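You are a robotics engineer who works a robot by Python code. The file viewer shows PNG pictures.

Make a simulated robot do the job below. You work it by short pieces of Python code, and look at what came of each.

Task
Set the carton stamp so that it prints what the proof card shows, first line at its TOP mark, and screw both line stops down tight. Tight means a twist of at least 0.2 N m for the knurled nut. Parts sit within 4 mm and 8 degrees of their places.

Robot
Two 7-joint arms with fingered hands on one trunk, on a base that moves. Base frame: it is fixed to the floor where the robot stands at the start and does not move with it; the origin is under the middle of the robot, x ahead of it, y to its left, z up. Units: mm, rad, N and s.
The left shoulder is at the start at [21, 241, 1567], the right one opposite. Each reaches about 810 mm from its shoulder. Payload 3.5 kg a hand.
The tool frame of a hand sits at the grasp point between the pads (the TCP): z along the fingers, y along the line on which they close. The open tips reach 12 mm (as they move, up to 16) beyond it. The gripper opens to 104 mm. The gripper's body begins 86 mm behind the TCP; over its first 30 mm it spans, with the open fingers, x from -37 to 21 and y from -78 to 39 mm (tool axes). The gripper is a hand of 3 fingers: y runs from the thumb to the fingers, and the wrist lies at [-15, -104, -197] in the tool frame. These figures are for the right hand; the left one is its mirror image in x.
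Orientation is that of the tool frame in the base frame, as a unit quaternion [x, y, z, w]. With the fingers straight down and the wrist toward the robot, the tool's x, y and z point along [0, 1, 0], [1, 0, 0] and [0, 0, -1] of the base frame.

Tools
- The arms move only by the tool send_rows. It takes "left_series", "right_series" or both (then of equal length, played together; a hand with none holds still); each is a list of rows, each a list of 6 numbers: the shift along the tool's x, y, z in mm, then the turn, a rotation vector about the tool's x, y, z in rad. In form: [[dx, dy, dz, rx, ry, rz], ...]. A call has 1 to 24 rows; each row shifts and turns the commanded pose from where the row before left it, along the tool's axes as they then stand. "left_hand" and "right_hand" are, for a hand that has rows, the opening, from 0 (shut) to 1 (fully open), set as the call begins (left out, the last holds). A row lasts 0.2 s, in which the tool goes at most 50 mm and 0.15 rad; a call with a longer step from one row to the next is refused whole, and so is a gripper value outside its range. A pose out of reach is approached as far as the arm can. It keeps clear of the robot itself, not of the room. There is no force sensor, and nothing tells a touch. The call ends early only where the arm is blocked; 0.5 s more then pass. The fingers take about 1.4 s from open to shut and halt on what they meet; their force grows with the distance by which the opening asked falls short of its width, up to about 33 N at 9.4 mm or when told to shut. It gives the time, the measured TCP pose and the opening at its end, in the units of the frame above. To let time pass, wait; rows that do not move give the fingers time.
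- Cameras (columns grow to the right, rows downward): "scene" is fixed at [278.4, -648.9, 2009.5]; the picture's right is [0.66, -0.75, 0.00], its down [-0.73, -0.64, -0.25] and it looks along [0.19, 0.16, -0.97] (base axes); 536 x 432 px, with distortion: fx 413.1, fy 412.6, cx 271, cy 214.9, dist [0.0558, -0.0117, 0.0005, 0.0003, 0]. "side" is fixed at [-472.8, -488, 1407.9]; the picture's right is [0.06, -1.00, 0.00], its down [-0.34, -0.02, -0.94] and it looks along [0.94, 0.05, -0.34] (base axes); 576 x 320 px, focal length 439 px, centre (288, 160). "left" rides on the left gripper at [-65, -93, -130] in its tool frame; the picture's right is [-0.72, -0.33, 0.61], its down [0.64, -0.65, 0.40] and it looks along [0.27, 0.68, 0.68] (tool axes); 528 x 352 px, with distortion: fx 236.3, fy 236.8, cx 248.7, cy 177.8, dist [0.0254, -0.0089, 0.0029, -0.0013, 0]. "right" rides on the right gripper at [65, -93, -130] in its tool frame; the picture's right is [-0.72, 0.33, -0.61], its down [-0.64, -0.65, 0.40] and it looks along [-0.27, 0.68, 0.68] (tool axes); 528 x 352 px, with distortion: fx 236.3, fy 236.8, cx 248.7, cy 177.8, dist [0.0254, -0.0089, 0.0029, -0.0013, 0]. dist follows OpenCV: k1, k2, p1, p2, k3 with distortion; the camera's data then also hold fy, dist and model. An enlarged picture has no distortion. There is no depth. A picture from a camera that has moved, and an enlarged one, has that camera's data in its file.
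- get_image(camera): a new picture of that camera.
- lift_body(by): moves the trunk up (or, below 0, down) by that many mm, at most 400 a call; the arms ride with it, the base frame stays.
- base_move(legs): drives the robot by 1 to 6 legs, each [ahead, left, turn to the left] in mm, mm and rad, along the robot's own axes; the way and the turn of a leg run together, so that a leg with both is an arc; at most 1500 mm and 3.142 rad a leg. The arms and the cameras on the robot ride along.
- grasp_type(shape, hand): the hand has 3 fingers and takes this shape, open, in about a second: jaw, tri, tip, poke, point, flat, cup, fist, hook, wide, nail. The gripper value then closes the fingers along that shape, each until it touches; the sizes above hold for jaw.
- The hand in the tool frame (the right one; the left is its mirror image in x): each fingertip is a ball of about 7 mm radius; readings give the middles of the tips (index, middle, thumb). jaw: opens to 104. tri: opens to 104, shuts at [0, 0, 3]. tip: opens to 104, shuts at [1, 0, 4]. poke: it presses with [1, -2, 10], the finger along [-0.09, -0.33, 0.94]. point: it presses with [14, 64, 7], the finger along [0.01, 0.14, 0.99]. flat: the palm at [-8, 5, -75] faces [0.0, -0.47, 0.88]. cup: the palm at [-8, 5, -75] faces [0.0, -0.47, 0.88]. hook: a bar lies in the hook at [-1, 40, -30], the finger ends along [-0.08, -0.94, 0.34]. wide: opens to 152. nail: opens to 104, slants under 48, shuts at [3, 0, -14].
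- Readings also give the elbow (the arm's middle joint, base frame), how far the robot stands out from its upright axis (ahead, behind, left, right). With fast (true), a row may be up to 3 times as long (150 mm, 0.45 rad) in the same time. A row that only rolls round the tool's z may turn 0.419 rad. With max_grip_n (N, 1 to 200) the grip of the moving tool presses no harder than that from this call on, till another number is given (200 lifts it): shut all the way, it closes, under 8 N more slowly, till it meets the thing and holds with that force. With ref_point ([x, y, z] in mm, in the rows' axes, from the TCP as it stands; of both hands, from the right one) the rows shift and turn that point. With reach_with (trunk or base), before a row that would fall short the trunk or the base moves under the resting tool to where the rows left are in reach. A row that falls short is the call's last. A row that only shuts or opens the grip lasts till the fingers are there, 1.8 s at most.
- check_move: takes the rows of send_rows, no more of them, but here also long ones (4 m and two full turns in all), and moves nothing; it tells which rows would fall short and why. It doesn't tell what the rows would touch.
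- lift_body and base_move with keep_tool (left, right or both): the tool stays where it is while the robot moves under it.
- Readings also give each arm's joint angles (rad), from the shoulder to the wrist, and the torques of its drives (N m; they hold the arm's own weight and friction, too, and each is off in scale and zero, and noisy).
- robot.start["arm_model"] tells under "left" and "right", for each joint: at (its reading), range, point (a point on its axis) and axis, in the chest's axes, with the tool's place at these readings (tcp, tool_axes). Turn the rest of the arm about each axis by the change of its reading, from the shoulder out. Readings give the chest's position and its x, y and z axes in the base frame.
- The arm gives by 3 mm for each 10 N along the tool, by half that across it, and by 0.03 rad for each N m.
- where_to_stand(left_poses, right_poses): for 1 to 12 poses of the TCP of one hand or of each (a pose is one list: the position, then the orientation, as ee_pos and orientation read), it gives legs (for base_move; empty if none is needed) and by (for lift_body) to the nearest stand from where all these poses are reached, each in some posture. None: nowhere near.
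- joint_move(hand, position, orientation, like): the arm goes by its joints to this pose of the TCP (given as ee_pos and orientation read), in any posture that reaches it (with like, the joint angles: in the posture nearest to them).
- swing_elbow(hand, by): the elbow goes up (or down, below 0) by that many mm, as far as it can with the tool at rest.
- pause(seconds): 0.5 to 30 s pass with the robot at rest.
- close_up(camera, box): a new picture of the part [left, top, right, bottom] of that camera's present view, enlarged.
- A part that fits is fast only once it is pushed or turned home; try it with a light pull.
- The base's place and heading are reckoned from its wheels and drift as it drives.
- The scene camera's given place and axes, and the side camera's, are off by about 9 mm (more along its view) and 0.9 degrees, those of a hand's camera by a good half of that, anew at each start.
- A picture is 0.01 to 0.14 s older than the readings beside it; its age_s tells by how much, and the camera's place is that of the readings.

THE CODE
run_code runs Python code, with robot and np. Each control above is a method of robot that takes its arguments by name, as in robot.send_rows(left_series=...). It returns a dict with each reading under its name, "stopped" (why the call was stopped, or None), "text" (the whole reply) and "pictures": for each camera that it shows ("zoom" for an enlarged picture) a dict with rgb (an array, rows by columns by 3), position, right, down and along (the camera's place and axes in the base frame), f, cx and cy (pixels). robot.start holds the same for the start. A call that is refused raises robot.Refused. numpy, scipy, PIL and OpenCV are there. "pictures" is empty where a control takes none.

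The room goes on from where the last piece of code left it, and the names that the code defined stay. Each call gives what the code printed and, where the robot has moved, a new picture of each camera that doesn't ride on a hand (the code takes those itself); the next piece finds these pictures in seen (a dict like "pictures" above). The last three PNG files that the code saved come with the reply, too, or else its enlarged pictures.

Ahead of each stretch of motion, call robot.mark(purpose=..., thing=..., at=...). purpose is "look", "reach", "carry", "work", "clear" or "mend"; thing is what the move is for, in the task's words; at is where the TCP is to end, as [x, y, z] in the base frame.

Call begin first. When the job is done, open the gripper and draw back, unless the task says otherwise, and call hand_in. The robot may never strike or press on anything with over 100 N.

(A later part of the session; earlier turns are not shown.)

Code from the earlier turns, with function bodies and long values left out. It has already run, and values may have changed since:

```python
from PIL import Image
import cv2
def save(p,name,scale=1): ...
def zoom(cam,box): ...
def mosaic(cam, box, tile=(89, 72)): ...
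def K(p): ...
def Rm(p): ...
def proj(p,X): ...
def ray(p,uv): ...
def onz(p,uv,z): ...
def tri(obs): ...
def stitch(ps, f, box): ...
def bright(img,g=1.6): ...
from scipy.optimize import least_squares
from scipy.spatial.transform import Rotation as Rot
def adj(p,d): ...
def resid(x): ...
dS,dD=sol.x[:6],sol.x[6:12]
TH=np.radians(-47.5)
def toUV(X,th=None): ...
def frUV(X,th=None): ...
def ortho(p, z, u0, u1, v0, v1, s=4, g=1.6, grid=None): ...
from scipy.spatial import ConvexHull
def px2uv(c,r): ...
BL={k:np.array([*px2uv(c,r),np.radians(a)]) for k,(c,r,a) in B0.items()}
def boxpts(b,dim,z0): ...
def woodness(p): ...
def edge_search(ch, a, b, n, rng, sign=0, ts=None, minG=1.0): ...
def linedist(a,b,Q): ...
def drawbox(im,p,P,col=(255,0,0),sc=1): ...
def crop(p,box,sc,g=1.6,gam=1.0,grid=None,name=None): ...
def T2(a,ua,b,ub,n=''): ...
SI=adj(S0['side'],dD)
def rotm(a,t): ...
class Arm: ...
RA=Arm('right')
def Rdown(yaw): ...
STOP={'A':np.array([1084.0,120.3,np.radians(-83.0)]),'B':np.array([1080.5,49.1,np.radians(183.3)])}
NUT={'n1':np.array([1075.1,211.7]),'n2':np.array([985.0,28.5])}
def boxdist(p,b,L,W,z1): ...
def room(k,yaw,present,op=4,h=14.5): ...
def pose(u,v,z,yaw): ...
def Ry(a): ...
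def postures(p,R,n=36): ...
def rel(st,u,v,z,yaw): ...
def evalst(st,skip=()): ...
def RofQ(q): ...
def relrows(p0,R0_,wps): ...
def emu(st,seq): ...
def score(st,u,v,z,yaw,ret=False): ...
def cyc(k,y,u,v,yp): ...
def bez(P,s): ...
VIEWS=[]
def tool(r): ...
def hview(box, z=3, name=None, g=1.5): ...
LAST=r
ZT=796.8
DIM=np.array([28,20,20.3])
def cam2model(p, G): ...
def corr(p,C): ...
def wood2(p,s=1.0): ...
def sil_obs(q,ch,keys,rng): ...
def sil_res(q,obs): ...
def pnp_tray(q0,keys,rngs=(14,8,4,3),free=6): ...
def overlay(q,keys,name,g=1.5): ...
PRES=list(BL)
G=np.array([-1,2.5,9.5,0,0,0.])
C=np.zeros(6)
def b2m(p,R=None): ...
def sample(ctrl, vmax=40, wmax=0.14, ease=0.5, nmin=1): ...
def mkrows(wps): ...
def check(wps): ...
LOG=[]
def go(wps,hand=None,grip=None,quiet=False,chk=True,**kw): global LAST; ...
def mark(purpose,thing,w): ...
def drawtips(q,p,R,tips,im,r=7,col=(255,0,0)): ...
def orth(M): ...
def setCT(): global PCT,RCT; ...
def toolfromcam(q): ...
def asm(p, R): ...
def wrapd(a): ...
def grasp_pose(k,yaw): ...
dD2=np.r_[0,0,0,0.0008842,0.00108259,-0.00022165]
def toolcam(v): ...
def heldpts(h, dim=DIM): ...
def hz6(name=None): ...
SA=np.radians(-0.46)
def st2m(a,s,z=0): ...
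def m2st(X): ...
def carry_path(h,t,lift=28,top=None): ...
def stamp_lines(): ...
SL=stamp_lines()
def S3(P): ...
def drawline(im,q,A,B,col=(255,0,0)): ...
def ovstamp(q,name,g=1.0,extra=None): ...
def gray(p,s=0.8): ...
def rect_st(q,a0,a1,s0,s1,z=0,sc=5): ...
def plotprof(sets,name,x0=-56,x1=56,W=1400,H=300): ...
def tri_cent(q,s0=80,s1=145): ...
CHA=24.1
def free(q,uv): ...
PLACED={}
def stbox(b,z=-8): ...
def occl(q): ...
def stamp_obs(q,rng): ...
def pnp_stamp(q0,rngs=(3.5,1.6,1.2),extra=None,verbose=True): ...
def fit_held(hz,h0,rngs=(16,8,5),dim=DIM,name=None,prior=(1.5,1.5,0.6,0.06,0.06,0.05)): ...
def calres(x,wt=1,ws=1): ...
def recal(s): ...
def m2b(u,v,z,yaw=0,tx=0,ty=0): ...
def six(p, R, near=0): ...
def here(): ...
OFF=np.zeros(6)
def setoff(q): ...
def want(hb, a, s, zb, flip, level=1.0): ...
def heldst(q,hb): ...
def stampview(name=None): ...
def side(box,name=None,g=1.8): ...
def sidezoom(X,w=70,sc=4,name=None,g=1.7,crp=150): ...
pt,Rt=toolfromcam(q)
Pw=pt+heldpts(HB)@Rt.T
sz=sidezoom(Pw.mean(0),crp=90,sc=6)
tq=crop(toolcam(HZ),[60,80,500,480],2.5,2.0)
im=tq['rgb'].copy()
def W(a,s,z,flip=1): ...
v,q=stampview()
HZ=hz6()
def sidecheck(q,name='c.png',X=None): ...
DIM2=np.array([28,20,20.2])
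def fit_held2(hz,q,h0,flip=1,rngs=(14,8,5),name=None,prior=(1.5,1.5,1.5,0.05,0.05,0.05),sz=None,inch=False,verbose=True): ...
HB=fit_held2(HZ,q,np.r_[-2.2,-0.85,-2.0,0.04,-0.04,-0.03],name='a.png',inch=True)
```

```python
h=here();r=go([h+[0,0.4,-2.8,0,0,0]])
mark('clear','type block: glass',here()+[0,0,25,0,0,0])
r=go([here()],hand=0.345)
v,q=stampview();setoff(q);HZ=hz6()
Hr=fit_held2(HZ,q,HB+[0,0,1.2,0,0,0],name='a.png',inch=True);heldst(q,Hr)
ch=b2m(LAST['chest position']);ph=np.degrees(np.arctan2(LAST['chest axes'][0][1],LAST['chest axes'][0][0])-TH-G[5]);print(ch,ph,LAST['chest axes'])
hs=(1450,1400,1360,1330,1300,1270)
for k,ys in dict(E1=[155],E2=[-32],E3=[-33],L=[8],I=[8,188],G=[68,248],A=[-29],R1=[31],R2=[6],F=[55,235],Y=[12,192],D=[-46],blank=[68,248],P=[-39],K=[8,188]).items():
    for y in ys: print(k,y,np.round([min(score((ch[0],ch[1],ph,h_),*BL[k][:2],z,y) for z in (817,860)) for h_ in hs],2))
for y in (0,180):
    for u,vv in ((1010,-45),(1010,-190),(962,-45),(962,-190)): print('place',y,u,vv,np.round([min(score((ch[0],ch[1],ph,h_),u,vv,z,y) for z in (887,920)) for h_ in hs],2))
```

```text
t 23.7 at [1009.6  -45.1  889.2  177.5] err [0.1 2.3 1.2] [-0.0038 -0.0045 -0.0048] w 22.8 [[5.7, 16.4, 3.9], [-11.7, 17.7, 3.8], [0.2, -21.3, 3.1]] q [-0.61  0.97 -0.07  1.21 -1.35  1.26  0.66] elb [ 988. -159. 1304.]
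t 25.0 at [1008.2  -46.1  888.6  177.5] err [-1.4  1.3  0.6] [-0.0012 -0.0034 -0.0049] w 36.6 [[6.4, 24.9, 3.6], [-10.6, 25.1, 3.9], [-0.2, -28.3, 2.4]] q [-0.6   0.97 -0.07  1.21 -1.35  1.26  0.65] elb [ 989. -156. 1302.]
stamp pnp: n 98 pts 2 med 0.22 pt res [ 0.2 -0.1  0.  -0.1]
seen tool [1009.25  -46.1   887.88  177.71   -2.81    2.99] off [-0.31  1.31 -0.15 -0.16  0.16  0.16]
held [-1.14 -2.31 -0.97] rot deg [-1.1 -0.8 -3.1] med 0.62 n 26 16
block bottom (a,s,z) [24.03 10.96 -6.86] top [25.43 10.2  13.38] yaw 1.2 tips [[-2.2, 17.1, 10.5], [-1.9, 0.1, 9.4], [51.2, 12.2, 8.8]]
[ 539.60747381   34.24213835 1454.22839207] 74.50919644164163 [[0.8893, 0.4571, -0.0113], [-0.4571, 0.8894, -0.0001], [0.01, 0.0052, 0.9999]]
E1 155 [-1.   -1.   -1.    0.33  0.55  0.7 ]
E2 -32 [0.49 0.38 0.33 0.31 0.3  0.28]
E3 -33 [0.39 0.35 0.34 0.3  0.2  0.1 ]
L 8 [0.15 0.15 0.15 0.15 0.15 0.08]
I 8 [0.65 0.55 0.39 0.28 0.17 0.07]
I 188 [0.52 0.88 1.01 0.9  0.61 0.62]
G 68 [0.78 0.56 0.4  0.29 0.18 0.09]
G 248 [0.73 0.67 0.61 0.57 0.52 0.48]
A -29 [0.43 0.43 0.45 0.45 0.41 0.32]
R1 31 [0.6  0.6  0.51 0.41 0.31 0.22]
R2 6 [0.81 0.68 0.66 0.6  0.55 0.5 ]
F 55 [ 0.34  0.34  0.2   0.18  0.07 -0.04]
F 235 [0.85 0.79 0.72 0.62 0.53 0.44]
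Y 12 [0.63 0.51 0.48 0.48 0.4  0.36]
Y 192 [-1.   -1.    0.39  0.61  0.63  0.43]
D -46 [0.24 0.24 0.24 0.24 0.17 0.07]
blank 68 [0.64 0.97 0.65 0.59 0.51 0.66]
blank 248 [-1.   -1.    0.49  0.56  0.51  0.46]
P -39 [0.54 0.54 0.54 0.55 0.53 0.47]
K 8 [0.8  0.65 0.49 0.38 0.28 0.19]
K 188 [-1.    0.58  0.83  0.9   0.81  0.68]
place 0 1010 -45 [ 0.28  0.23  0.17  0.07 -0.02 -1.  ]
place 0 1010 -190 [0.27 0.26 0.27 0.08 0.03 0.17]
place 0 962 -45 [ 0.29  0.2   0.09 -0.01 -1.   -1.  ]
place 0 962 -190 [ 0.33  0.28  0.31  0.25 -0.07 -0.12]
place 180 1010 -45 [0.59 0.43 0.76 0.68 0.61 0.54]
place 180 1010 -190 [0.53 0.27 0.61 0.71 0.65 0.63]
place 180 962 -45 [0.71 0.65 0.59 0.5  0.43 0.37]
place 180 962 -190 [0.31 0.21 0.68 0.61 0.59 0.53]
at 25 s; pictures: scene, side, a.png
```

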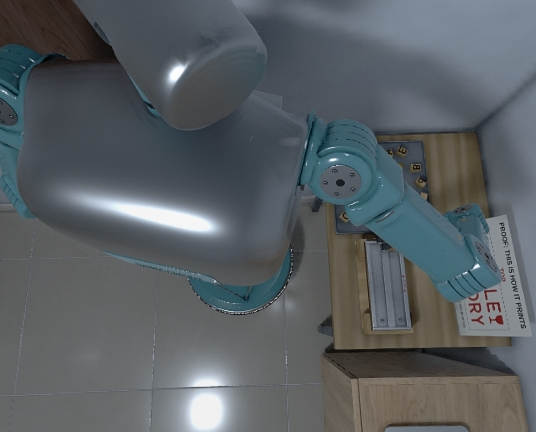

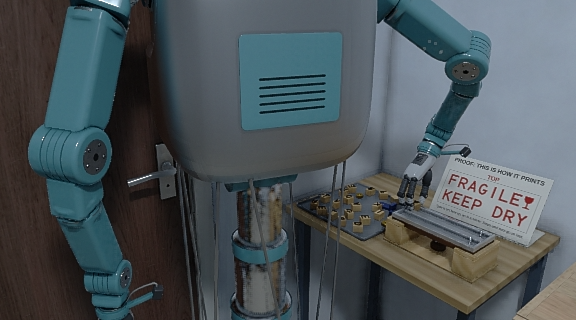

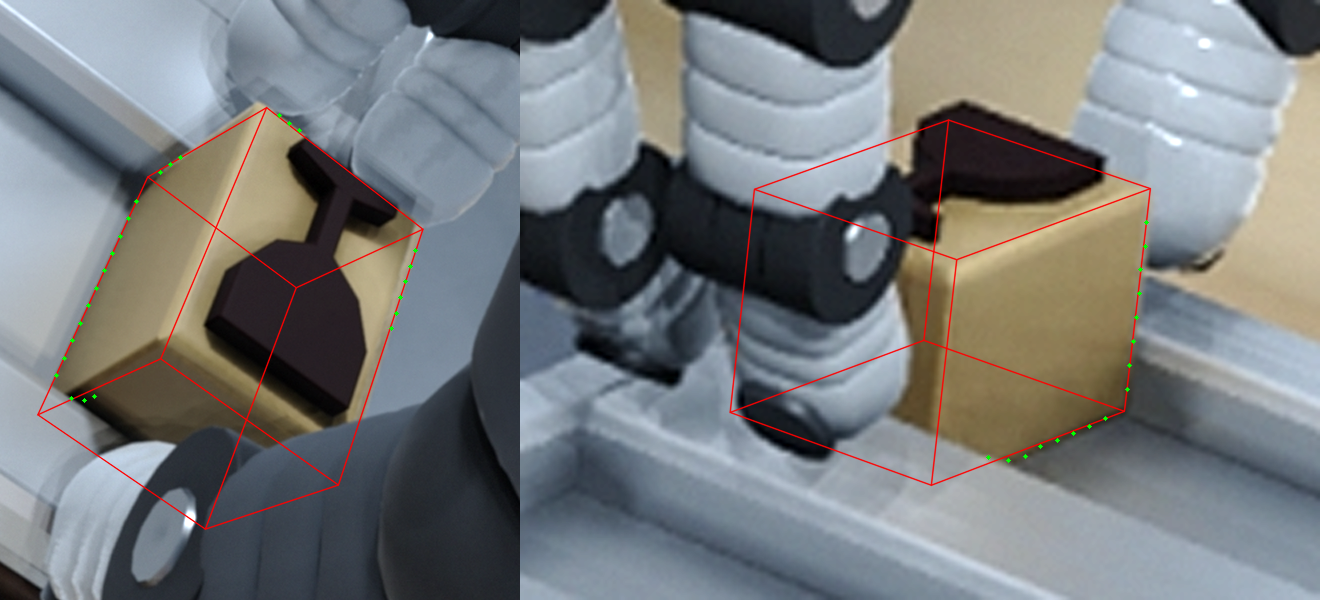

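```python
PLACED['glass']=np.array([CHA,10.4,0.])
XG=-2.5;HG=19.6
def room2(k,yaw,present,half=24.6,shift=0):
    b=BL[k];a=np.radians(yaw);y=np.array([np.cos(a),np.sin(a)]);x=np.array([-y[1],y[0]]);o=b[:2]-XG*x+shift*y;out=[]
    for nm,p0,p1,r_ in (('idx',(6.5,half,3.7),(9,half+12,-9.3),7.5),('mid',(-10.9,half,3.8),(-14,half+12,-9.3),7.5),('th',(0,-half,3.4),(1,-half-7,-17),8)):
        best=(99,'')
        for t in np.linspace(0,1,6):
            c=np.array(p0)*(1-t)+np.array(p1)*t;p=np.r_[o+c[0]*x+c[1]*y,HG-c[2]]
            for j in present:
                if j!=k: best=min(best,(boxdist(p,BL[j],28,20,21)-r_,j))
            for j,s_ in STOP.items():
                e=np.array([np.cos(s_[2]),np.sin(s_[2])])
                best=min(best,(boxdist(p,np.r_[s_[:2]+13.5*e,s_[2]],57,28,8)-r_,'stop'+j),(boxdist(p,np.r_[s_[:2]+37*e,s_[2]],10,28,20)-r_,'up'+j))
            for j,n in NUT.items():
                best=min(best,(np.hypot(max(np.linalg.norm(p[:2]-n)-13,0),p[2]-10)-r_,j))
        out.append((round(float(best[0]),1),best[1],nm))
    return min(out)
pres=list(PRES)
print('E2 first',room2('E2',-32.4,pres))
for k,ys in [('E3',[-32.8]),('L',[7.6,187.6]),('I',[8.5,188.5]),('G',[68.4,248.4]),('A',[-28.6]),('Y',[12.3,192.3]),('R1',[30.6]),('D',[-46.2]),('blank',[68.1,248.1]),('P',[-39.2]),('E1',[155.2]),('R2',[5.9,185.9]),('F',[54.8,234.8]),('E2',[-32.4]),('K',[8.2,188.2])]:
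    print(k,[(y,room2(k,y,pres)) for y in ys]);pres.remove(k)
```

```text
E2 first (-0.4, 'L', 'mid')
E3 [(-32.8, (4.3, 'I', 'idx'))]
L [(7.6, (0.6, 'G', 'mid')), (187.6, (8.6, 'G', 'th'))]
I [(8.5, (-1.7, 'upB', 'mid')), (188.5, (4.8, 'upB', 'th'))]
G [(68.4, (10.1, 'A', 'mid')), (248.4, (9.9, 'F', 'mid'))]
A [(-28.6, (5.5, 'K', 'mid'))]
Y [(12.3, (5.1, 'stopB', 'th')), (192.3, (1.4, 'stopB', 'mid'))]
R1 [(30.6, (2.9, 'T', 'mid'))]
D [(-46.2, (11.7, 'F', 'th'))]
blank [(68.1, (-4.6, 'P', 'idx')), (248.1, (2.5, 'upA', 'mid'))]
P [(-39.2, (9.9, 'B', 'th'))]
E1 [(155.2, (-6.8, 'R2', 'idx'))]
R2 [(5.9, (18.7, 'n1', 'mid')), (185.9, (17.0, 'O', 'idx'))]
F [(54.8, (27.0, 'E2', 'idx')), (234.8, (42.2, 'E2', 'th'))]
E2 [(-32.4, (15.9, 'V', 'idx'))]
K [(8.2, (0.7, 'stopA', 'mid')), (188.2, (0.6, 'stopA', 'th'))]
at 25 s; pictures: none, as the robot has not moved
```

```python
def P6(*a):
    a=np.concatenate([np.atleast_1d(x) for x in a]).astype(float);return np.r_[a,np.zeros(6-len(a))]
def grasp_pose(k,yaw,shift=0,hg=None,xg=None):
    b=BL[k];a=np.radians(yaw);x=np.array([-np.sin(a),np.cos(a)]);y=np.array([np.cos(a),np.sin(a)])
    return P6(b[:2]-(XG if xg is None else xg)*x+shift*y,ZT+(HG if hg is None else hg),yaw)
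def fetch_path(h,t,lift=22,top=925,bulge=15):
    a=h+P6(0,0,8);b=h+P6(0,0,lift);dy=t[3]-b[3]
    c=[b,P6(b[0],b[1]+5,top+8,b[3]+dy*0.15,b[4:]*0.5),P6(0.5*(b[0]+t[0])+bulge,0.4*b[1]+0.6*t[1],top,b[3]+dy*0.55),P6(t[0]+4,t[1],t[2]+45,b[3]+dy*0.9),t]
    return [a,b]+sample(c,vmax=38,wmax=0.146)
def carry_path(h,t,lift=28,top=932,bulge=15):
    a=h+P6(0,0,9);b=h+P6(0,0,lift);dy=t[3]-b[3]
    c=[b,P6(b[0]+8,b[1],top-15,b[3]+dy*0.2),P6(0.5*(b[0]+t[0])+bulge,0.6*b[1]+0.4*t[1],top+8,b[3]+dy*0.5),P6(t[0],t[1]-2,top+14,b[3]+dy*0.88,t[4:]*0.5),t]
    return [a,b]+sample(c,vmax=38,wmax=0.146)
def trayview(name=None,box=(0,60,330,352)):
    v=hview(list(box),3,name);q0=cam2model(corr(v,C),G)
    q,obs,m,n,bias=pnp_tray(q0,PRES,(12,7,4,3));v['fit']=q;print('tray pnp',round(m,2),n);return v,q
NAMES={'glass':'glass','blank':'blank'}
def nm(k): return 'type block: '+NAMES.get(k,k[0])
def approach(k,yaw,hand,shift=0,hov=30,**kw):
    global GP
    GP=grasp_pose(k,yaw,shift);mark('reach',nm(k),GP)
    r=go(fetch_path(here(),GP+P6(0,0,hov)-P6(OFFT),**kw),hand=hand)
    v,q=trayview();VIEWS.append(v);setoff(q);overlay(q,PRES,'a.png')
OFFT=np.array([0,1,-0.8])
approach('E1',65.2,0.28)
side([380,178,470,228],'b.png');
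```

```text
t 28.9 at [1085.8  261.8  848.3   65.1] err [0.2 0.9 1.1] [-0.0035 -0.0028 -0.0013] w 26.9 [[5.7, 22.3, 3.6], [-10.4, 22.1, 4.2], [0.0, -23.1, 2.7]] q [-0.05  0.53 -0.01  1.11 -2.45  0.47  3.  ] elb [ 921.  -48. 1199.]
tray pnp 0.25 146
seen tool [1087.28  263.43  848.28   65.15    0.23    0.12] off [ 1.76  2.46  1.08 -0.05  0.23  0.12]
at 29 s; pictures: scene, side, a.png, b.png
```

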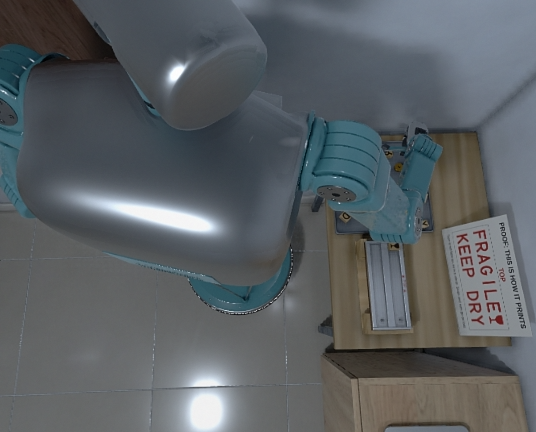

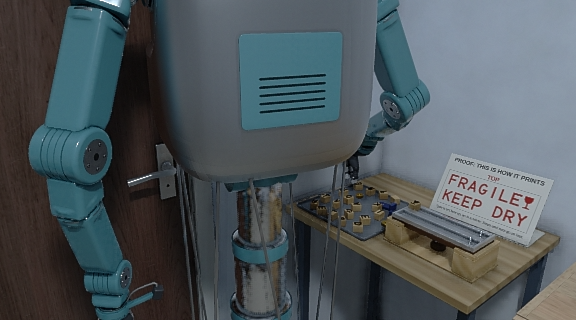

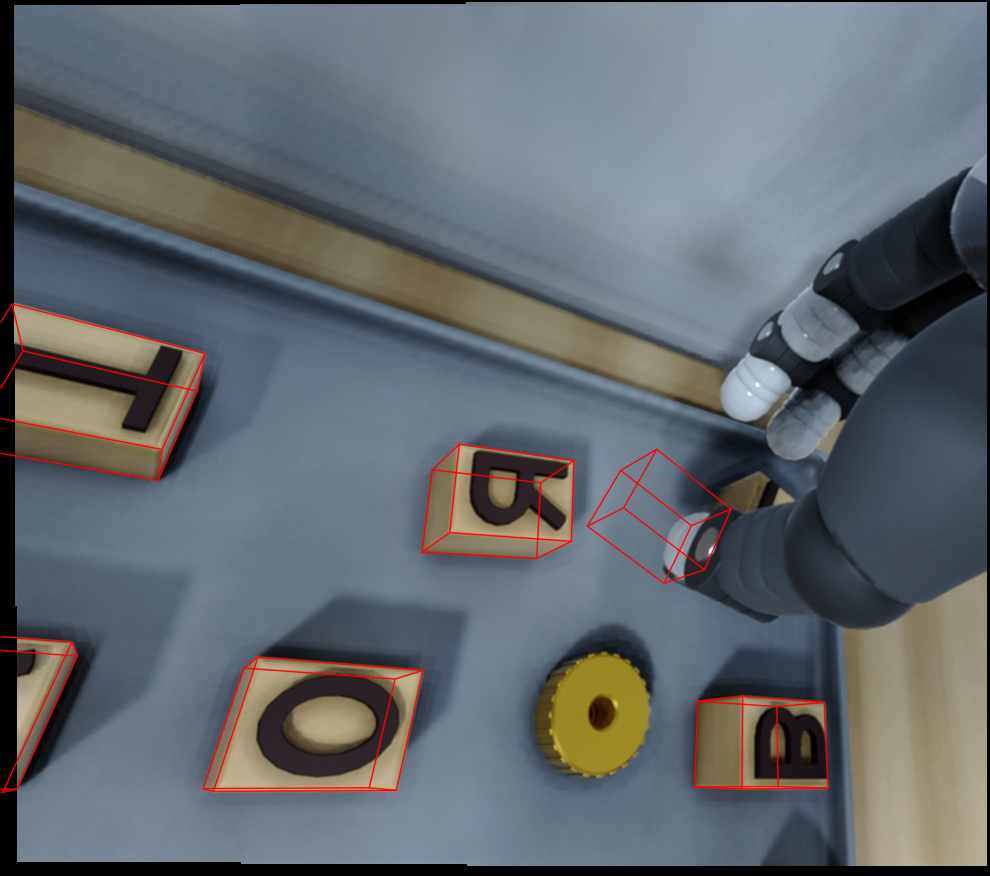

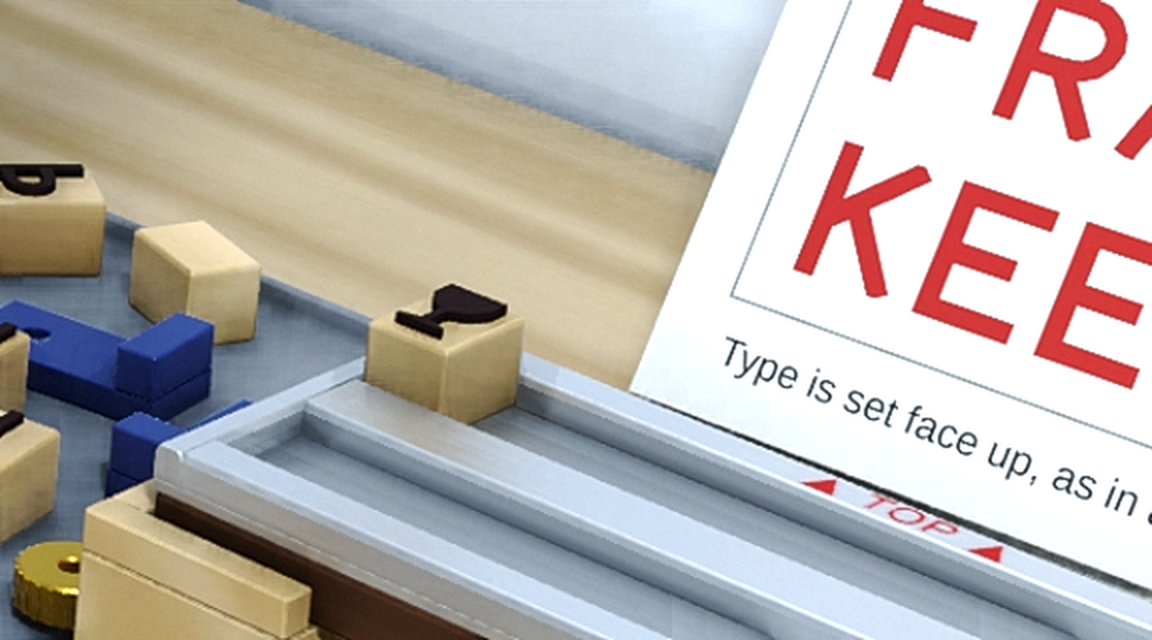

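```python
print(LAST['text'])
side([310,160,406,213],'a.png')
a=zoom('scene',[350,110,450,190]);Image.fromarray(bright(a['rgb'],2)).resize((1072,864),Image.LANCZOS).save('b.png')
hview([190,170,310,280],6,'c.png',1.8);
```

```text
clock: 28.9
left_ee_pos: [203.6, -130.0, 695.1]
left_orientation: [0.497, 0.813, -0.258, -0.158]
left_grip_width: 28.5
left_shape: jaw
left_fingertips: [[-6.3, 22.9, 3.6], [10.8, 21.8, 3.3], [0.3, -22.3, 3.5]]
left_joint angles: [-0.408, 0.384, -0.572, 0.876, 0.164, -0.3, 0.52]
left_joint torques: [-2.9, 3.52, 0.6, 0.89, 0.02, 0.16, -0.01]
left_elbow: [158.7, -108.0, 1188.6]
right_ee_pos: [919.1, -625.2, 855.0]
right_orientation: [0.589, 0.808, -0.002, 0.001]
right_grip_width: 26.9
right_shape: jaw
right_fingertips: [[5.7, 22.3, 3.6], [-10.4, 22.1, 4.2], [0.0, -23.1, 2.7]]
right_joint angles: [-0.052, 0.527, -0.014, 1.112, -2.454, 0.468, 2.995]
right_joint torques: [4.3, 7.57, 3.12, 4.9, 0.19, -0.61, 0.03]
right_elbow: [587.1, -711.2, 1199.2]
right joints allow a turn about the tool's z of: [0.175, -0.175]
trunk travel left (down, up): [-554.0, 200.0]
robot x, y, heading: [380.8, -378.9, 0.472]
stands out: [427.0, 240.0, 409.0, 514.0]
chest position: [382.1, -376.5, 1461.6]
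chest axes: [[0.8893, 0.4571, -0.0111], [-0.4571, 0.8894, 0.0], [0.0099, 0.0051, 0.9999]]
at 29 s; pictures: a.png, b.png, c.png
```

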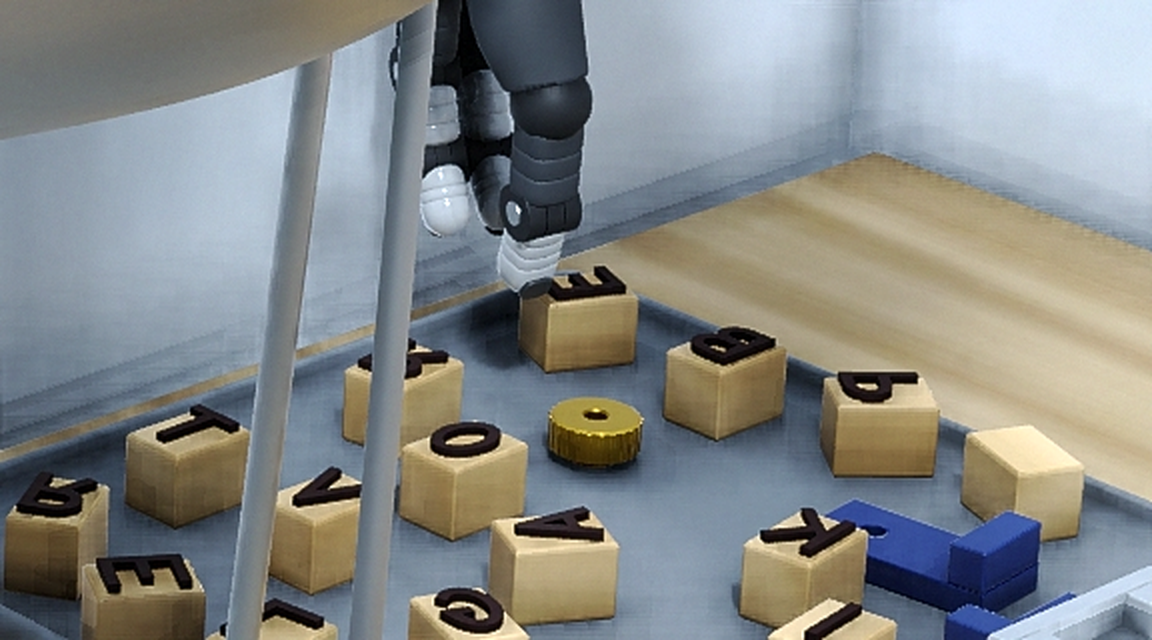

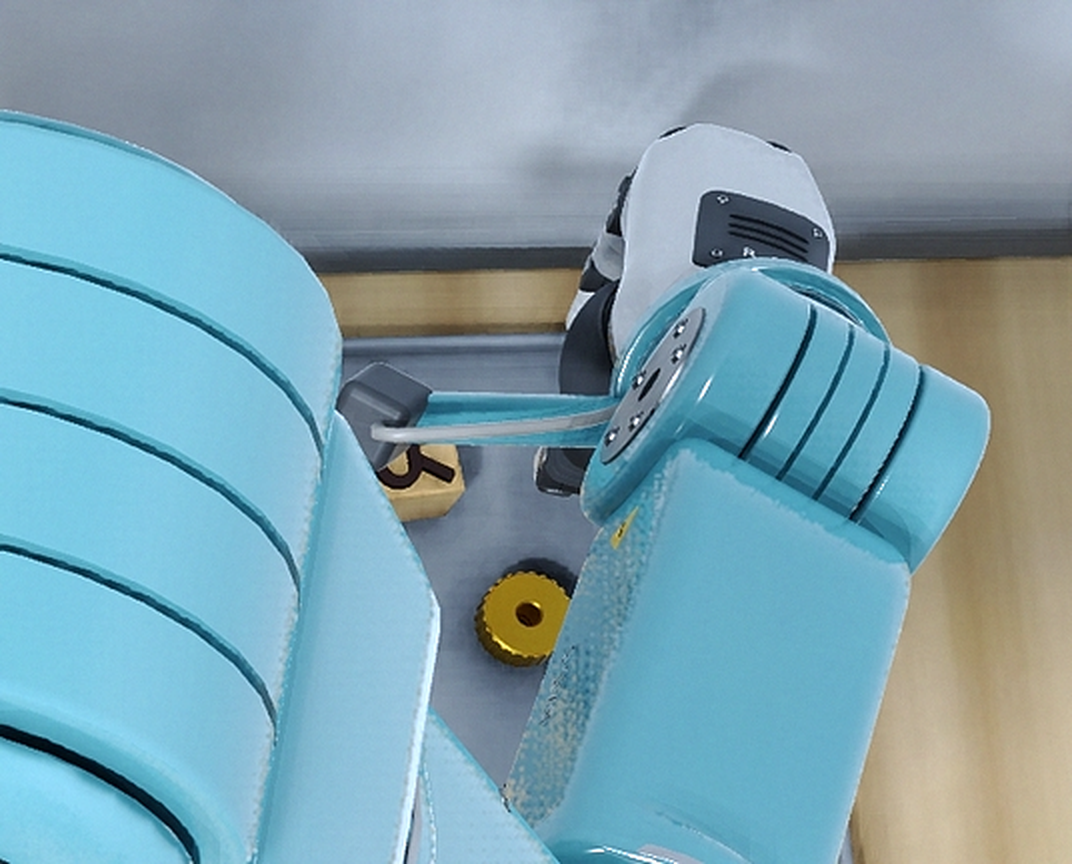

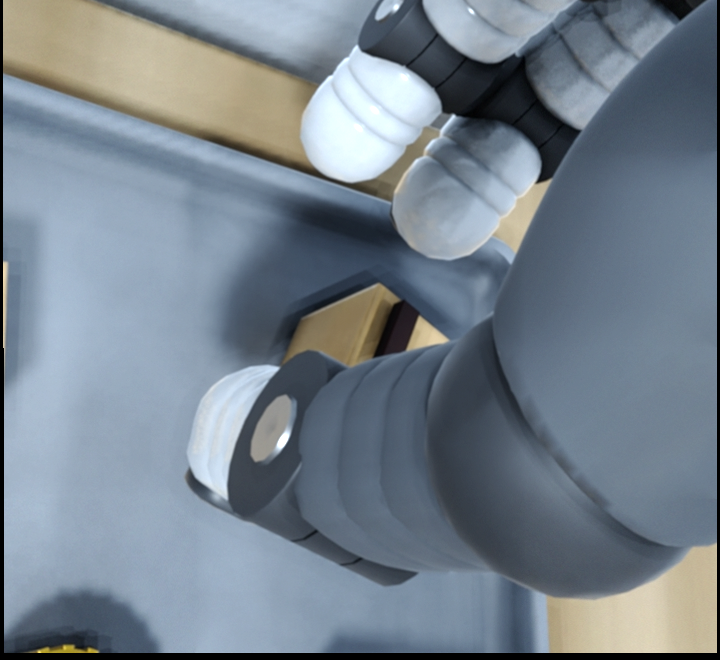

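```python
def fit_block(k,cams,b0,rngs=(14,7,4),z=None,dim=DIM):
    b=np.array(b0,float);z=ZT if z is None else z
    chs=[wood2(q,0.9) for q,_ in cams]
    for rng in rngs:
        ob=[]
        for (q,ishand),ch in zip(cams,chs):
            uv=proj(q,frUV(boxpts(b,dim,z)));h=ConvexHull(uv).vertices
            for i,j in zip(h,np.roll(h,-1)):
                if not ishand and i>3 and j>3 and q['along'][2]>-0.6: continue
                Q=edge_search(ch,uv[i],uv[j],8,rng,-1,minG=2.5)
                if len(Q): ob.append((q,i,j,Q))
        def f(x):
            P=frUV(boxpts(x,dim,z));r=[]
            for q,i,j,Q in ob:
                uv=proj(q,P[[i,j]]);r.append(linedist(uv[0],uv[1],Q))
            return np.concatenate(r)
        s=least_squares(f,b,loss='cauchy',f_scale=max(0.5,rng/6),x_scale=[1,1,0.05]);b=s.x
    print(k,b[:2].round(1),np.degrees(b[2]).round(1),'med',np.median(np.abs(s.fun)).round(2),len(s.fun));return b
sq=adj(side([310,160,406,213]),dD2);hq=VIEWS[-1]['fit']
print(toUV(onz(sq,[(553/2,372/2),(635/2,364/2),(520/2,340/2)],ZT)).round(1))
P=toUV(onz(sq,[(553/2,372/2),(635/2,364/2),(520/2,340/2)],ZT))
e=P[1]-P[0];b0=np.r_[(P[1,:2]+P[2,:2])/2,np.arctan2(e[1],e[0])];print(b0)
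b=fit_block('E1',[(sq,0),(hq,1)],b0,rngs=(8,5,3))
BL['E1']=b
overlay(crop(sq,[200,90,400,240],4,1.6),['E1','B','R2'],'a.png',1);overlay(crop(hq,[620,400,860,600],4,1.6),['E1'],'b.png',1)
print([ (k,np.round(fit_block(k,[(sq,0)],BL[k],(4,3))-BL[k],2)) for k in ('B','P','O')])
```

```text
[[1102.9  252.5  796.8]
 [1125.5  241.3  796.8]
 [1112.8  274.5  796.8]]
[1119.1273368   257.90400499   -0.46040752]
E1 [1118.   257.5] -25.0 med 0.18 33
B [1117.3  201.3] 0.6 med 0.03 32
P [1126.8  154. ] 140.1 med 0.17 32
O [1012.4  203. ] 1.3 med 0.07 28
[('B', array([-5.96, -4.97,  0.01])), ('P', array([-6.85, -5.25, -0.01])), ('O', array([-4.24, -4.02,  0.03]))]
at 29 s; pictures: a.png, b.png
```

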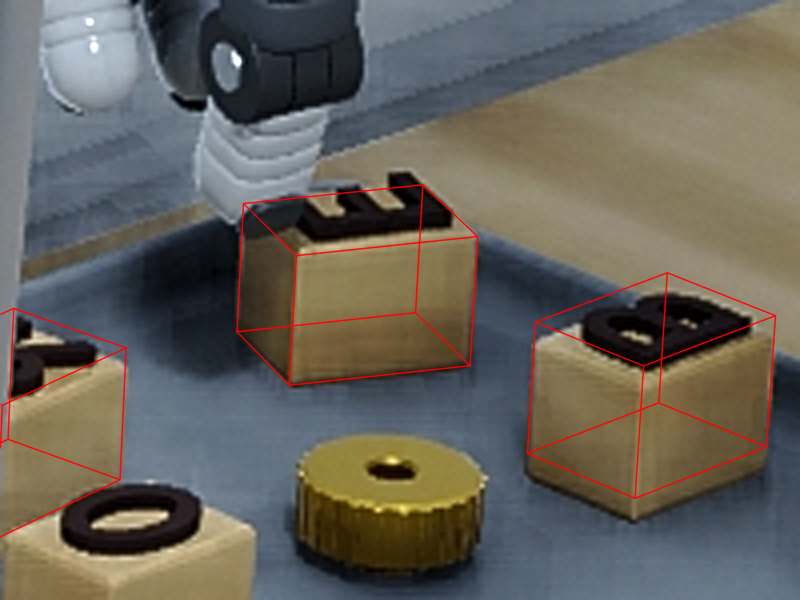

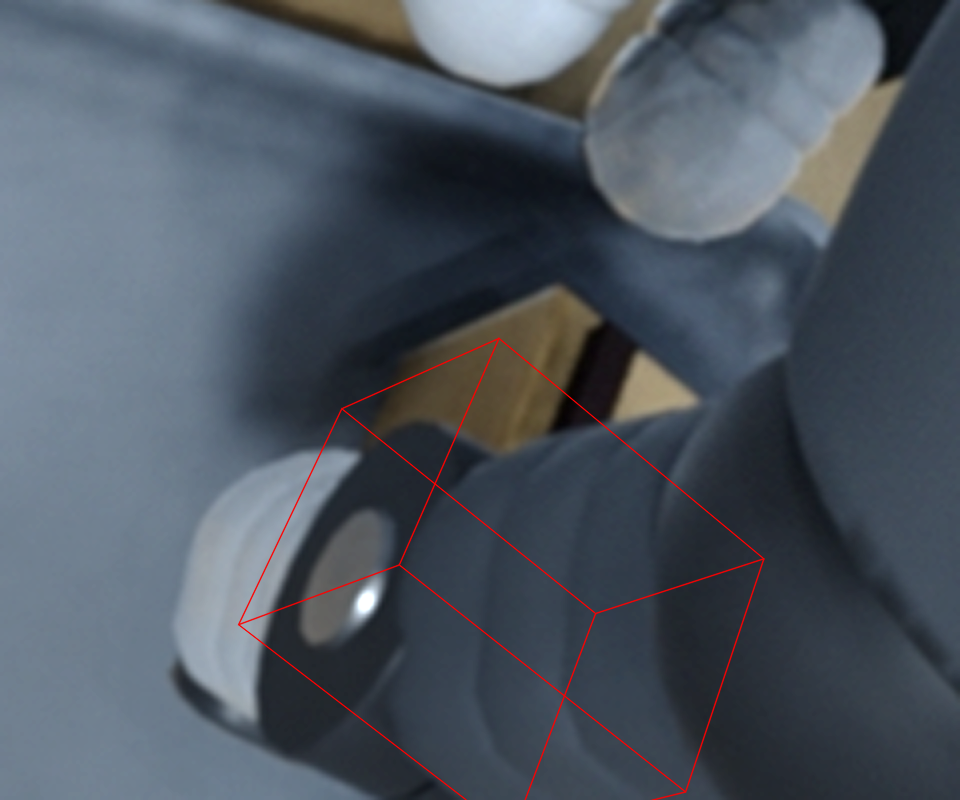

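```python
b=fit_block('E1',[(hq,1)],np.r_[1124,262.5,np.radians(-25.3)],rngs=(6,4,3))
BL['E1']=np.r_[b[:2],np.radians(-25.2)] if np.linalg.norm(b[:2]-[1124,262.5])<3 else np.r_[1124,262.5,np.radians(-25.3)]
overlay(crop(hq,[620,400,860,600],4,1.6),['E1'],'b.png',1)
def chestT(r=None):
    r=r or LAST;return np.array(r['chest position']),orth(np.array(r['chest axes']).T)
def tochest(w,dz=0):
    c,Rc=chestT();p,R=m2b(*w);return Rc.T@(p-c-[0,0,dz]),Rc.T@R
def track(wps,q,dz=0,Wt=np.ones(7),qp=None,k=0.0,sub=4,start=None):
    q=np.array(q,float);out=[];prev=here() if start is None else start
    for w in wps:
        for j in range(1,sub+1):
            p,Rt=tochest(prev+(w-prev)*j/sub,dz)
            for it in range(3):
                t,R,P,A=RA.fk(q)
                e=np.r_[(p-t)/300,Rot.from_matrix(Rt@R.T).as_rotvec()];J=np.r_[np.cross(A,t-P).T/300,A.T]
                Jp=(Wt[:,None]*J.T)@np.linalg.inv((J*Wt)@J.T+1e-5*np.eye(6));dq=Jp@e
                if qp is not None and it==0: dq+=(np.eye(7)-Jp@J)@(k/sub*(qp-q))
                q=q+dq
        prev=w;out.append(q.copy())
    return np.array(out)
# replay the long moves made so far
def six6(w): return P6(w)
L_=[(P6(l[0]),np.array(l[3]['right_joint angles'])) for l in LOG]
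for i,(w,qq) in enumerate(L_): print(i,w.round(0),qq)
a=L_[4][0];b_=L_[5][0]
p1=carry_path(a,b_);p2=fetch_path(L_[9][0],L_[10][0])
for k in (0,0.05,0.15):
    for qp in (RA.q0,RA.lim.mean(1),np.array([0,0.5,0,1.3,0,0,0])):
        o1=track(p1,L_[4][1],qp=qp,k=k,start=a);o2=track(p2,L_[9][1],qp=qp,k=k,start=L_[9][0])
        print(k,o1[-1].round(2),np.abs(o1[:,5]).min().round(2),o2[-1].round(2),np.abs(o2[:,5]).min().round(2))
```

```text
E1 [1124.   263.1] -25.7 med 0.25 16
0 [990. 180. 950.  30.   0.   0.] [-0.346  0.951 -0.468  2.019 -0.099 -1.222  1.716]
1 [937. 178. 857.  -3.   0.   0.] [-0.171  0.459 -0.517  1.606 -0.302 -1.463  2.016]
2 [936. 176. 818.  -3.   0.   0.] [-0.145  0.417 -0.559  1.429 -0.335 -1.351  2.094]
3 [937. 177. 817.  -3.   0.   0.] [-0.141  0.417 -0.56   1.419 -0.337 -1.339  2.091]
4 [937. 177. 817.  -3.   0.   0.] [-0.143  0.419 -0.559  1.421 -0.337 -1.34   2.091]
5 [1010.  -47.  921.  180.    0.    0.] [-0.852  1.033  0.099  1.438 -1.319  1.168  0.696]
6 [1008.  -52.  897.  178.   -2.    4.] [-0.661  0.995 -0.054  1.283 -1.358  1.232  0.709]
7 [1010.  -48.  891.  178.   -3.    3.] [-0.62   0.972 -0.063  1.223 -1.342  1.257  0.658]
8 [1010.  -47.  888.  178.   -3.    3.] [-0.606  0.969 -0.072  1.213 -1.347  1.258  0.656]
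9 [1010.  -47.  888.  178.   -3.    3.] [-0.604  0.967 -0.073  1.211 -1.347  1.258  0.654]
10 [1086.  261.  847.   65.    0.    0.] [-0.052  0.527 -0.014  1.112 -2.454  0.468  2.995]
0 [-0.38  1.42 -0.88  1.42 -3.8  -0.79  3.53] 0.34 [-0.05  0.6  -0.15  1.1  -2.44  0.4   3.12] 0.34
0 [-0.38  1.42 -0.88  1.42 -3.8  -0.79  3.53] 0.34 [-0.05  0.6  -0.15  1.1  -2.44  0.4   3.12] 0.34
0 [-0.38  1.42 -0.88  1.42 -3.8  -0.79  3.53] 0.34 [-0.05  0.6  -0.15  1.1  -2.44  0.4   3.12] 0.34
0.05 [-0.24  1.43 -1.05  1.42 -3.75 -0.78  3.5 ] 0.31 [ 0.44  0.96 -1.39  1.1  -0.33 -0.23  1.93] 0.05
0.05 [-0.75  1.31 -0.36  1.42 -0.89  0.89  0.52] 0.02 [ 0.4   0.96 -1.33  1.1  -0.28 -0.23  1.84] 0.04
0.05 [-0.73  1.33 -0.4   1.42 -0.87  0.88  0.51] 0.02 [ 0.44  0.97 -1.4   1.1  -0.34 -0.23  1.95] 0.05
0.15 [-0.1   1.44 -1.21  1.42 -3.71 -0.77  3.47] 0.16 [ 0.29  0.94 -1.12  1.1  -0.06 -0.21  1.5 ] 0.04
0.15 [-0.42  1.41 -0.83  1.42 -0.67  0.8   0.4 ] 0.01 [ 0.17  0.89 -0.88  1.1   0.21 -0.22  1.08] 0.04
0.15 [-0.57  1.39 -0.64  1.42 -0.74  0.83  0.44] 0.02 [ 0.21  0.91 -0.95  1.1   0.13 -0.22  1.2 ] 0.04
at 29 s; pictures: b.png
```

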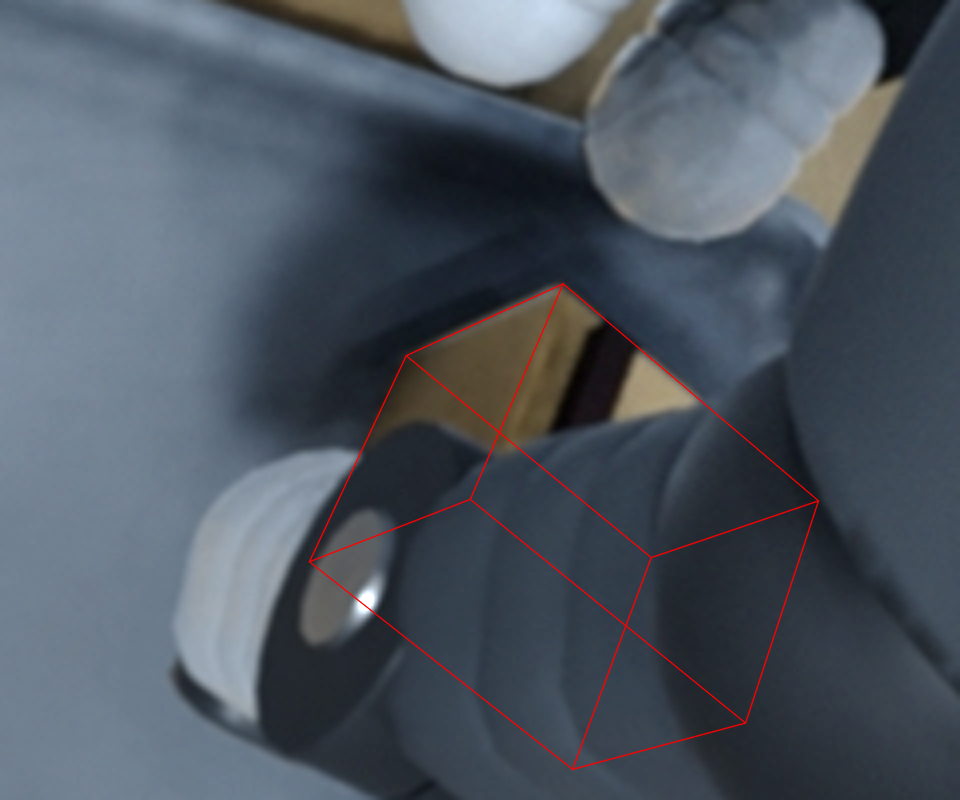

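```python
def slot(line,col,gap=0): return CHA*(1 if line==1 else -1),10.2+20.2*(col-1)+gap
def place_hover(line,col,yaw=180,gap=5,z=6):
    a,s=slot(line,col,gap);X=st2m(a,s,z+18.6);yw=np.radians(yaw);x=np.array([-np.sin(yw),np.cos(yw)])
    return P6(X[:2]-XG*x,X[2],yaw+np.degrees(SA))
def margins(Q):
    m=np.minimum(Q-RA.lim[:,0],RA.lim[:,1]-Q);j=np.argmin(m.min(0))
    E=np.array([RA.fk(q)[2][3] for q in Q]);W_=np.array([RA.fk(q)[2][5] for q in Q])
    def tors(P,r):
        dd=(((P[:,0]/125)**4+(P[:,1]/180)**4)**.25-1)*140;return np.where(P[:,2]<-400,np.hypot(P[:,0],P[:,1])-150,dd)-r
    cl=min(tors(E,55).min(),tors(W_,50).min(),tors((E+W_)/2,50).min())
    return 'lim %.2f(j%d) |q6| %.2f dq %.2f body %d'%(m.min(),j+1,np.abs(Q[:,5]).min(),np.abs(np.diff(Q,axis=0)).max(),cl)
def simseq(seq,w0,q0,dz,show=True):
    w=w0.copy();q=np.array(q0)
    for k,yp,line,col,yl in seq:
        gp=grasp_pose(k,yp);p1=fetch_path(w,gp+P6(0,0,30))+[gp];Q1=track(p1,q,dz,start=w,sub=2)
        ph_=place_hover(line,col,yl);p2=carry_path(gp,ph_)+[ph_-P6(0,0,12)];Q2=track(p2,Q1[-1],dz,start=gp,sub=2)
        print('  ',k,yp,margins(Q1),Q1[-1].round(1),'|',margins(Q2),Q2[-1].round(1));w=p2[-1];q=Q2[-1]
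def postA(w,dz,br=-1):
    p,R=tochest(w,dz);Q,E,W_=postures(p,R,72)
    m=np.minimum(Q-RA.lim[:,0],RA.lim[:,1]-Q).min(1);ok=(m>0.1)&(np.sign(Q[:,5])==br);return Q[ok],E[ok]
w0=P6(st2m(CHA,55,14)[:2],889,90)
seq=[('L',7.6,1,3,180),('I',188.5,1,4,180),('G',248.4,1,5,180),('A',-28.6,1,6,180),('R1',30.6,1,7,180),('F',54.8,1,8,180),('R2',5.9,2,2,180),('D',-46.2,2,3,180),('P',-39,2,5,180),('E2',-32,2,6,180),('E3',-32,2,7,180),('K',188,2,8,180)]
for dz in (0,-100):
    Q,E=postA(w0,dz);print('dz',dz);print(np.c_[Q,E[:,2]][::3].round(2))
```

```text
dz 0
[[  -1.04    0.45    0.49    1.4     2.08   -0.68   -1.86 -156.82]
 [  -0.94    0.31    0.66    1.4     1.81   -0.84   -1.77 -183.58]
 [  -0.83    0.19    0.84    1.4     1.6    -1.01   -1.74 -211.12]
 [  -0.7     0.1     1.02    1.4     1.41   -1.19   -1.76 -237.57]
 [  -0.55    0.02    1.22    1.4     1.23   -1.35   -1.8  -261.13]
 [  -0.4    -0.01    1.43    1.4     1.04   -1.51   -1.88 -280.2 ]
 [  -0.23   -0.02    1.63    1.4     0.85   -1.65   -1.98 -293.46]
 [  -0.07    0.01    1.84    1.4     0.63   -1.77   -2.11 -300.02]
 [   0.08    0.06    2.04    1.4     0.4    -1.86   -2.26 -299.44]
 [   0.21    0.15    2.23    1.4     0.15   -1.91   -2.44 -291.75]]
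dz -100
[[   2.28    1.5     2.02    1.78   -1.64   -1.04    2.84  -12.97]
 [  -0.92    0.08    1.07    1.78    1.49   -1.24   -1.49 -193.02]
 [  -0.74   -0.      1.24    1.78    1.35   -1.45   -1.52 -229.86]
 [  -0.55   -0.05    1.42    1.78    1.19   -1.65   -1.58 -260.94]
 [  -0.35   -0.06    1.6     1.78    1.02   -1.84   -1.68 -284.13]
 [   0.13    1.64   -2.06    1.78   -1.7    -0.97    2.85   -6.23]]
at 29 s; pictures: none, as the robot has not moved
```

```python
GP=grasp_pose('E1',64.8,shift=0.3);mark('reach',nm('E1'),GP)
h=here();t=GP-OFF
wps=sample([h,P6(t[0]-3,t[1],h[2]+2,t[3:]),P6(t[:2],h[2]+2,t[3:]),P6(t[:2],h[2]-12,t[3:])],vmax=16)+[t+P6(0,0,9),t]
look=carry_path(t,P6(st2m(CHA,55,26),90))
print(check(wps+look))
r=go(wps)
v,q=trayview();setoff(q);overlay(crop(q,[300,200,990,800],1.5,1.5),PRES,'a.png',1);print(GP)
```

```text
every row is in reach
t 30.4 at [1122.4  263.1  815.5   64.6] err [2.3 1.1 0.2] [-0.0067  0.0029 -0.0051] w 26.9 [[5.7, 22.3, 3.6], [-10.4, 22.1, 4.2], [0.0, -23.1, 2.7]] q [ 0.17  0.49  0.03  0.66 -2.01  0.38  2.38] elb [ 928.   14. 1199.]
tray pnp 0.26 114
seen tool [1123.25  264.65  815.83   64.71    0.12    0.25] off [ 3.16  2.65  0.51 -0.13  0.36  0.37]
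[1121.84971187  264.46428655  816.4          64.8           0.            0.        ]
at 30 s; pictures: scene, side, a.png
```

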